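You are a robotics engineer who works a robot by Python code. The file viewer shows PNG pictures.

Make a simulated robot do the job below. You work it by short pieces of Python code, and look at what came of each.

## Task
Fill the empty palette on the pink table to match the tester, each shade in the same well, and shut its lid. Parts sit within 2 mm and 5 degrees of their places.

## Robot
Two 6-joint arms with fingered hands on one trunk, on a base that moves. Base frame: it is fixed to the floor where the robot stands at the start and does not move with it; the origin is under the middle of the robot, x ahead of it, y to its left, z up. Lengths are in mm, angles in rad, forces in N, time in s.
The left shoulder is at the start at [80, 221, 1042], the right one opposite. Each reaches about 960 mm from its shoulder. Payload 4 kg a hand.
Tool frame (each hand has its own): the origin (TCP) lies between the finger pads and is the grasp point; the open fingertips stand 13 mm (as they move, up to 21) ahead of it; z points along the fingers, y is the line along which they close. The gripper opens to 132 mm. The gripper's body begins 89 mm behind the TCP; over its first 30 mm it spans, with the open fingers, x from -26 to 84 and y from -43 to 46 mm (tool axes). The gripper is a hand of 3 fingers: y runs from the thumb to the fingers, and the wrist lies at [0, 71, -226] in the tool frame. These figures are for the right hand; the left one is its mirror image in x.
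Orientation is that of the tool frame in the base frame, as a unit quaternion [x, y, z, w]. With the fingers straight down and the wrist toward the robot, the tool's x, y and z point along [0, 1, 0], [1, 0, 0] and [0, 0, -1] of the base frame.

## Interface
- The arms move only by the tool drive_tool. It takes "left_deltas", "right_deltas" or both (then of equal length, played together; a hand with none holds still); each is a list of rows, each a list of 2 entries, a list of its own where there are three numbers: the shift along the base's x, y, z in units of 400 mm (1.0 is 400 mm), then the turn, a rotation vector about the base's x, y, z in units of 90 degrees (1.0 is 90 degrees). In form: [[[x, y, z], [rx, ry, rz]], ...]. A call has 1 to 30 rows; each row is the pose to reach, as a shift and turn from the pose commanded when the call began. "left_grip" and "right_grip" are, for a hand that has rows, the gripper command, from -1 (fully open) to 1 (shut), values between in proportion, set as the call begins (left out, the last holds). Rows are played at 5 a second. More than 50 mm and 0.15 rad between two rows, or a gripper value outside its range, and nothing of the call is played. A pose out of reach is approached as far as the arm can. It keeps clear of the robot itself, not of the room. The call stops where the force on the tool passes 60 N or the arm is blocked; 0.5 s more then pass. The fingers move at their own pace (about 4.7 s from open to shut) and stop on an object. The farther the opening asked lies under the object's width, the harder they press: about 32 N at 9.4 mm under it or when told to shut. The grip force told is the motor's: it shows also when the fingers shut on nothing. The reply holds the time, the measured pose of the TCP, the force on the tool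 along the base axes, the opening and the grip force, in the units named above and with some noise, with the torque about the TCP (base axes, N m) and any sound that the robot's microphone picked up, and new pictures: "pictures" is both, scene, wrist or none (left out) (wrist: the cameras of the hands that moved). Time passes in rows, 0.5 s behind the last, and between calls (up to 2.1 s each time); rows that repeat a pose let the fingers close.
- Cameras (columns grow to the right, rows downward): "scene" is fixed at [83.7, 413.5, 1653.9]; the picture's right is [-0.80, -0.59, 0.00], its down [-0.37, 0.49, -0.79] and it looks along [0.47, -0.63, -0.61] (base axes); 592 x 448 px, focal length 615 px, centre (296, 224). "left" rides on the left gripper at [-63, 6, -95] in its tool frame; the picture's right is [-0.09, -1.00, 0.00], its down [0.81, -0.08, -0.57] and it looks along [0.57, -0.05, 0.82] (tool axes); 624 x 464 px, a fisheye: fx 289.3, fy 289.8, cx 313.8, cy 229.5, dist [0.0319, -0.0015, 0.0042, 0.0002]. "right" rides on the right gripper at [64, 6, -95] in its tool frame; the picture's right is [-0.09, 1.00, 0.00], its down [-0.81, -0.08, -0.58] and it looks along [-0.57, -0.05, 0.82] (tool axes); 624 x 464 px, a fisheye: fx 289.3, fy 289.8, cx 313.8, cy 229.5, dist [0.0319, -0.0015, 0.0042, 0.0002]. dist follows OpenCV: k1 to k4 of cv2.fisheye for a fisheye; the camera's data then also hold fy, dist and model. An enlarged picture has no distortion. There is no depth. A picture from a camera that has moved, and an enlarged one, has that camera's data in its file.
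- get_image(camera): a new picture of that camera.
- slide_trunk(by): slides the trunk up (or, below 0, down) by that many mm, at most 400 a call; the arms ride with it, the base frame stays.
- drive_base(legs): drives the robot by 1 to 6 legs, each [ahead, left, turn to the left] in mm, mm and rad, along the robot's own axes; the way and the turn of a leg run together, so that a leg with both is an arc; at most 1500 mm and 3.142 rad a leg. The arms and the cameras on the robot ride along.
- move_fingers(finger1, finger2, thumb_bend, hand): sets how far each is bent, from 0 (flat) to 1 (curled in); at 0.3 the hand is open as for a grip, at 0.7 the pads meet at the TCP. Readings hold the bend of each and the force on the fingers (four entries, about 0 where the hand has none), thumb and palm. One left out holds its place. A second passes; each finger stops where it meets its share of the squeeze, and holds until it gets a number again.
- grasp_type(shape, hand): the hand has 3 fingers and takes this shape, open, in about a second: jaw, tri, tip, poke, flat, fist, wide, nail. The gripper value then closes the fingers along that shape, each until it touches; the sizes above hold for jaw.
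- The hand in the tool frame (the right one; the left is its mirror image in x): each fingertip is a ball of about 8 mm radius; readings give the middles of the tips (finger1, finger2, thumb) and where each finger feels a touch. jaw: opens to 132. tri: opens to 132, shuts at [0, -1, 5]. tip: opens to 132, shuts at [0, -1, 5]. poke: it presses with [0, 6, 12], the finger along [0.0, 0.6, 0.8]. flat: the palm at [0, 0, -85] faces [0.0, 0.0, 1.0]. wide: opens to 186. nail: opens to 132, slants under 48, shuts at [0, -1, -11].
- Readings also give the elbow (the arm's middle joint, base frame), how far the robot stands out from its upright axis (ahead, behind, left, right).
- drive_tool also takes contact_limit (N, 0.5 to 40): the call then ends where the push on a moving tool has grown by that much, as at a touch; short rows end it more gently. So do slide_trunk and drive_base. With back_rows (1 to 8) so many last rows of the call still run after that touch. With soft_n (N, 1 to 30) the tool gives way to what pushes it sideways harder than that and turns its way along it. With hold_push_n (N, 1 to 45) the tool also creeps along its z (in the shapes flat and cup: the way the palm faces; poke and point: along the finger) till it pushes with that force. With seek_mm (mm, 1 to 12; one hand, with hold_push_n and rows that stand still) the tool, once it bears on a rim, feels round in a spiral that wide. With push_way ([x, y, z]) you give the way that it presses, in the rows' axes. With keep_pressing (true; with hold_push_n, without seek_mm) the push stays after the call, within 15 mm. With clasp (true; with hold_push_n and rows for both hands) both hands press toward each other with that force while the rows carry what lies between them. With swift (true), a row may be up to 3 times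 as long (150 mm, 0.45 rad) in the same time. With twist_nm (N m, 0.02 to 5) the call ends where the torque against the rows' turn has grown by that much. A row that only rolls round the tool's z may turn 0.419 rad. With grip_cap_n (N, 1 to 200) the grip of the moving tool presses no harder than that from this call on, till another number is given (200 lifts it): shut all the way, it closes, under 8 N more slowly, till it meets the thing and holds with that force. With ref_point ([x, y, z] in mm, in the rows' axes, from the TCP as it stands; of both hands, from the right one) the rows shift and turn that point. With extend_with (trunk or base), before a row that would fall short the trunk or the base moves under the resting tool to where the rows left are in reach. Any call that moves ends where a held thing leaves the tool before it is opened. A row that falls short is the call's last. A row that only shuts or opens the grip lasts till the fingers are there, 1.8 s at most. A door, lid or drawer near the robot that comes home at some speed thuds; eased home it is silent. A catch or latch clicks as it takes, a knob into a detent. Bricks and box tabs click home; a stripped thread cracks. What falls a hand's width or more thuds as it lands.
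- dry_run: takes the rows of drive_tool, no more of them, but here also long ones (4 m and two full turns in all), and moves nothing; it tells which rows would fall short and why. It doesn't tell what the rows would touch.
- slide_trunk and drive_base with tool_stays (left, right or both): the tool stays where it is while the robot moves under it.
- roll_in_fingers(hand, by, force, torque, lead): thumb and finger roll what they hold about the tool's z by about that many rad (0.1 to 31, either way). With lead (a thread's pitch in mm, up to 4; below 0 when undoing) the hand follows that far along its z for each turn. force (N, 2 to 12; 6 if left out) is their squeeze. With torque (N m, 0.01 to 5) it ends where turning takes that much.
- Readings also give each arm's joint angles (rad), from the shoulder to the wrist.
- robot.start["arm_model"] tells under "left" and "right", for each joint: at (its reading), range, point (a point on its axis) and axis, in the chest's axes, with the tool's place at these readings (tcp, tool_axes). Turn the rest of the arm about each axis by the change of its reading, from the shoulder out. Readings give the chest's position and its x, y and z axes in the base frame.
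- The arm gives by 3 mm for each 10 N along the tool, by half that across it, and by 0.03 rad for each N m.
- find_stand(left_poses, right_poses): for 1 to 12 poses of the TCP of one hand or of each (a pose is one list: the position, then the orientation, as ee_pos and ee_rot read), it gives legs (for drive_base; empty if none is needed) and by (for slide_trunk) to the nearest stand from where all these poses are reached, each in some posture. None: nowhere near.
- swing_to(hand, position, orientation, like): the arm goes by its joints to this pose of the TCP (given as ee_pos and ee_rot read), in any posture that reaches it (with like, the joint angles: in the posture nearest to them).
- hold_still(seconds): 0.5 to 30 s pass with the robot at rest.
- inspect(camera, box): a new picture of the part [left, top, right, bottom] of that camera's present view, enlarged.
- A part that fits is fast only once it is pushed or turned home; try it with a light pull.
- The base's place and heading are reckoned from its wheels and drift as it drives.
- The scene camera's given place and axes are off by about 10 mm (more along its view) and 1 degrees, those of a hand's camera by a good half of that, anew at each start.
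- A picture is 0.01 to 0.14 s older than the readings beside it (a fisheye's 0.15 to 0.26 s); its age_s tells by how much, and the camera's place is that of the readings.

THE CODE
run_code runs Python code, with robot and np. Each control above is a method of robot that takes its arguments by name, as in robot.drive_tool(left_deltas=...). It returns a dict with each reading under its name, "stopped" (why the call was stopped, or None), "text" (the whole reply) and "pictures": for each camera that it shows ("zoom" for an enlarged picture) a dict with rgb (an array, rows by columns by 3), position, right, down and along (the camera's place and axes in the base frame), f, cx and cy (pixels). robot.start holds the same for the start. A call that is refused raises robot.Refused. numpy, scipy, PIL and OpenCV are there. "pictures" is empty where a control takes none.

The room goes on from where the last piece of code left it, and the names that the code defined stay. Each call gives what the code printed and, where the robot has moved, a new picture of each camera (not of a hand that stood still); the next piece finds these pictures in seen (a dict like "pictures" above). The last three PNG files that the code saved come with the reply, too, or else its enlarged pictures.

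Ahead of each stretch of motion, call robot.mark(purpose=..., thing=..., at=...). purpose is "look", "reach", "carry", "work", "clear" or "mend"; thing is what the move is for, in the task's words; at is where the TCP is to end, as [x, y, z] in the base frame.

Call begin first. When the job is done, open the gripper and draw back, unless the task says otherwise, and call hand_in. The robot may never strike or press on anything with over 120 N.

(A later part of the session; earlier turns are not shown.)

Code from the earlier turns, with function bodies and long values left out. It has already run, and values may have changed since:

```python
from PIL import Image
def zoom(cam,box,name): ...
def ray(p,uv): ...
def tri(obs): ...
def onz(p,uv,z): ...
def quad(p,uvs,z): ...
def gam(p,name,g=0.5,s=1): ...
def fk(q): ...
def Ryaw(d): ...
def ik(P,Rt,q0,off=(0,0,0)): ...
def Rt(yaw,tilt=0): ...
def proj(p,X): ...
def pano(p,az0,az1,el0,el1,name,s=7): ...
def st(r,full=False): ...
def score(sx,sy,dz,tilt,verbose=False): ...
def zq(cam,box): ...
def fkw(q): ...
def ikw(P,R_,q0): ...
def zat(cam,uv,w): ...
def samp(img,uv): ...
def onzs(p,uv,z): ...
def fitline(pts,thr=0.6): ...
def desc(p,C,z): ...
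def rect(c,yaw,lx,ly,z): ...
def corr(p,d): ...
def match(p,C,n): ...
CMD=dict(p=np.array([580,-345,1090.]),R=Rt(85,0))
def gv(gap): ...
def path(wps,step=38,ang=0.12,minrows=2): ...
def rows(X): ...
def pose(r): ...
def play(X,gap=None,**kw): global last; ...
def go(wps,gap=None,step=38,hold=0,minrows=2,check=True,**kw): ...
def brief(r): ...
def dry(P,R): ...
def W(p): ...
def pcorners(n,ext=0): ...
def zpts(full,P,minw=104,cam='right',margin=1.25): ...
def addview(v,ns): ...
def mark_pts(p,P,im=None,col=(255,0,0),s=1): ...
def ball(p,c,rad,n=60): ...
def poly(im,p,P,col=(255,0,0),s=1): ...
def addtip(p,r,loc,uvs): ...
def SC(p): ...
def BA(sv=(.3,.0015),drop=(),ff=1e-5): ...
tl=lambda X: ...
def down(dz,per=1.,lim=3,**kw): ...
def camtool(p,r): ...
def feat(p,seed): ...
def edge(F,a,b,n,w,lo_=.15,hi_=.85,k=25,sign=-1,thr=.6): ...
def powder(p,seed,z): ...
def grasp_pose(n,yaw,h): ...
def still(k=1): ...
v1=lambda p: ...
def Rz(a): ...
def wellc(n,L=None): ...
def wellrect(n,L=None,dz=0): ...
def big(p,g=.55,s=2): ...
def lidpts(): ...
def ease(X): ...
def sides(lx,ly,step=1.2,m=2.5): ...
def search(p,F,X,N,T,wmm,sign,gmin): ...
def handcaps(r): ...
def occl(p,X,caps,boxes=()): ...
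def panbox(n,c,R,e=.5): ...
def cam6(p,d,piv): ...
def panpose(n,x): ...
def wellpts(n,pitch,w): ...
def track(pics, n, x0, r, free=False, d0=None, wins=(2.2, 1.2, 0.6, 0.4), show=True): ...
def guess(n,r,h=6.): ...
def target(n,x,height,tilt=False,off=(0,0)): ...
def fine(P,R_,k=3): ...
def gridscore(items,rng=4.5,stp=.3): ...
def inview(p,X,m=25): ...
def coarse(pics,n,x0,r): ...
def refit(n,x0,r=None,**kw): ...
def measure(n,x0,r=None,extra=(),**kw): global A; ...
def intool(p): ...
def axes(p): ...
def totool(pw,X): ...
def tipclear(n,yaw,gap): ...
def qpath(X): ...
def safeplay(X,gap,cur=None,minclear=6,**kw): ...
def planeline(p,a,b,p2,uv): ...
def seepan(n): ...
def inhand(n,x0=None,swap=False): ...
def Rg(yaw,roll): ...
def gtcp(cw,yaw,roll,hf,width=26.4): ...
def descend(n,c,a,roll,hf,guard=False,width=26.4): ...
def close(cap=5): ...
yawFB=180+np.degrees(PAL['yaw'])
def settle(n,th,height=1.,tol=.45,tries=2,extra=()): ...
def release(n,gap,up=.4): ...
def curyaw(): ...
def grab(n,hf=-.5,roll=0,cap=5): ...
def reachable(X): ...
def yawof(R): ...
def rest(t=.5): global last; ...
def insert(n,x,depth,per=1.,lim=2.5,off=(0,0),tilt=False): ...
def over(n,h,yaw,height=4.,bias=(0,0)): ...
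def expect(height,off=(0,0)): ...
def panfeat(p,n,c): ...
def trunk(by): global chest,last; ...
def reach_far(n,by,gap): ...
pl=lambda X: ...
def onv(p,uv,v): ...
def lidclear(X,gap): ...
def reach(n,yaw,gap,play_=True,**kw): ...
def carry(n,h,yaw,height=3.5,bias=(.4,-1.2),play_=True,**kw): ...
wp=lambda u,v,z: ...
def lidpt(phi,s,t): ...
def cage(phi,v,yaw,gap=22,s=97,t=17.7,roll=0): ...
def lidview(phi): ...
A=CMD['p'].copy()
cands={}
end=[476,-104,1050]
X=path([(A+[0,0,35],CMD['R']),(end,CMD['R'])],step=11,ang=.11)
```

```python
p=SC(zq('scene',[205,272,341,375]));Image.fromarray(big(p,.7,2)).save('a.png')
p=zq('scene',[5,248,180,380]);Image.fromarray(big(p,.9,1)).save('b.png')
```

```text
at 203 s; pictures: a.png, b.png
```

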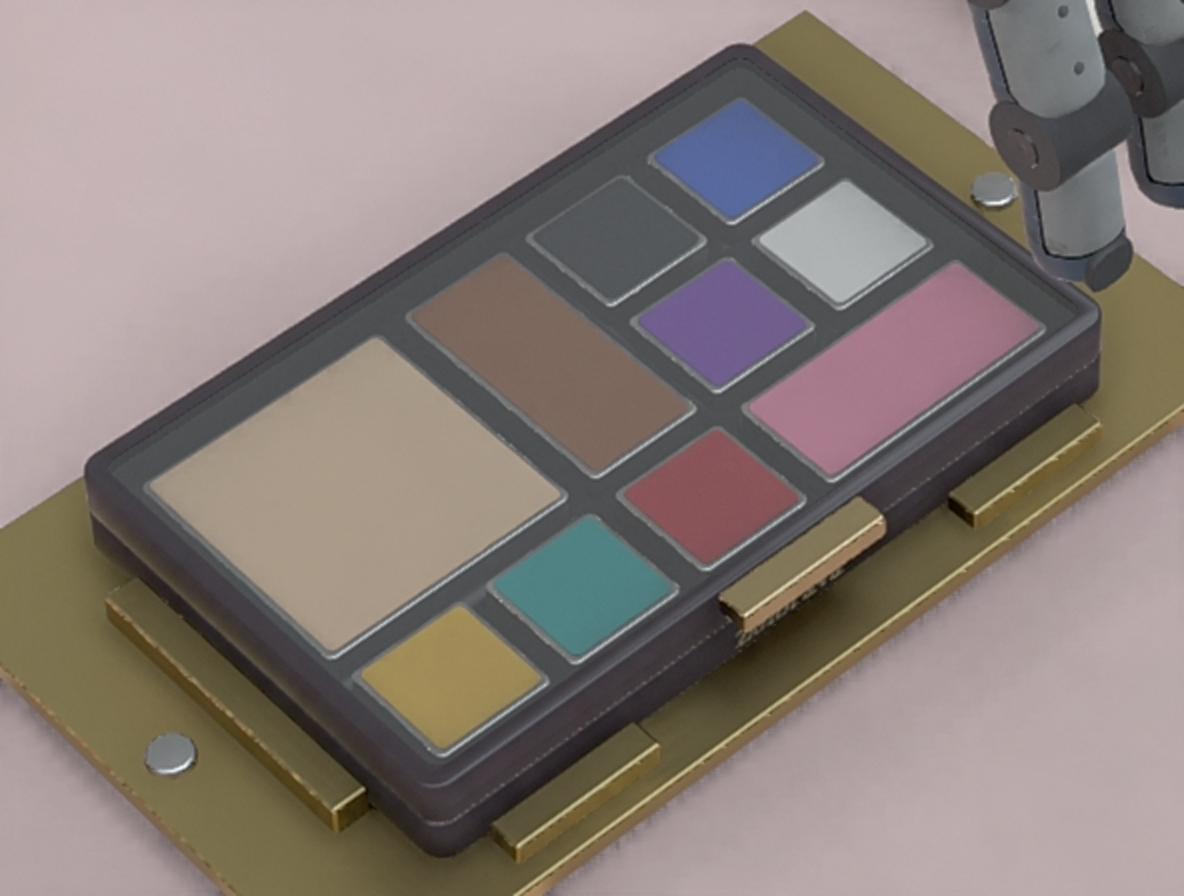

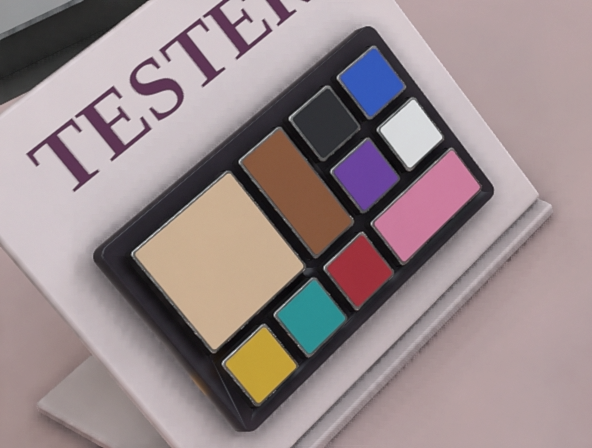

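Request:
hand_in()

```text
Handed in.
```

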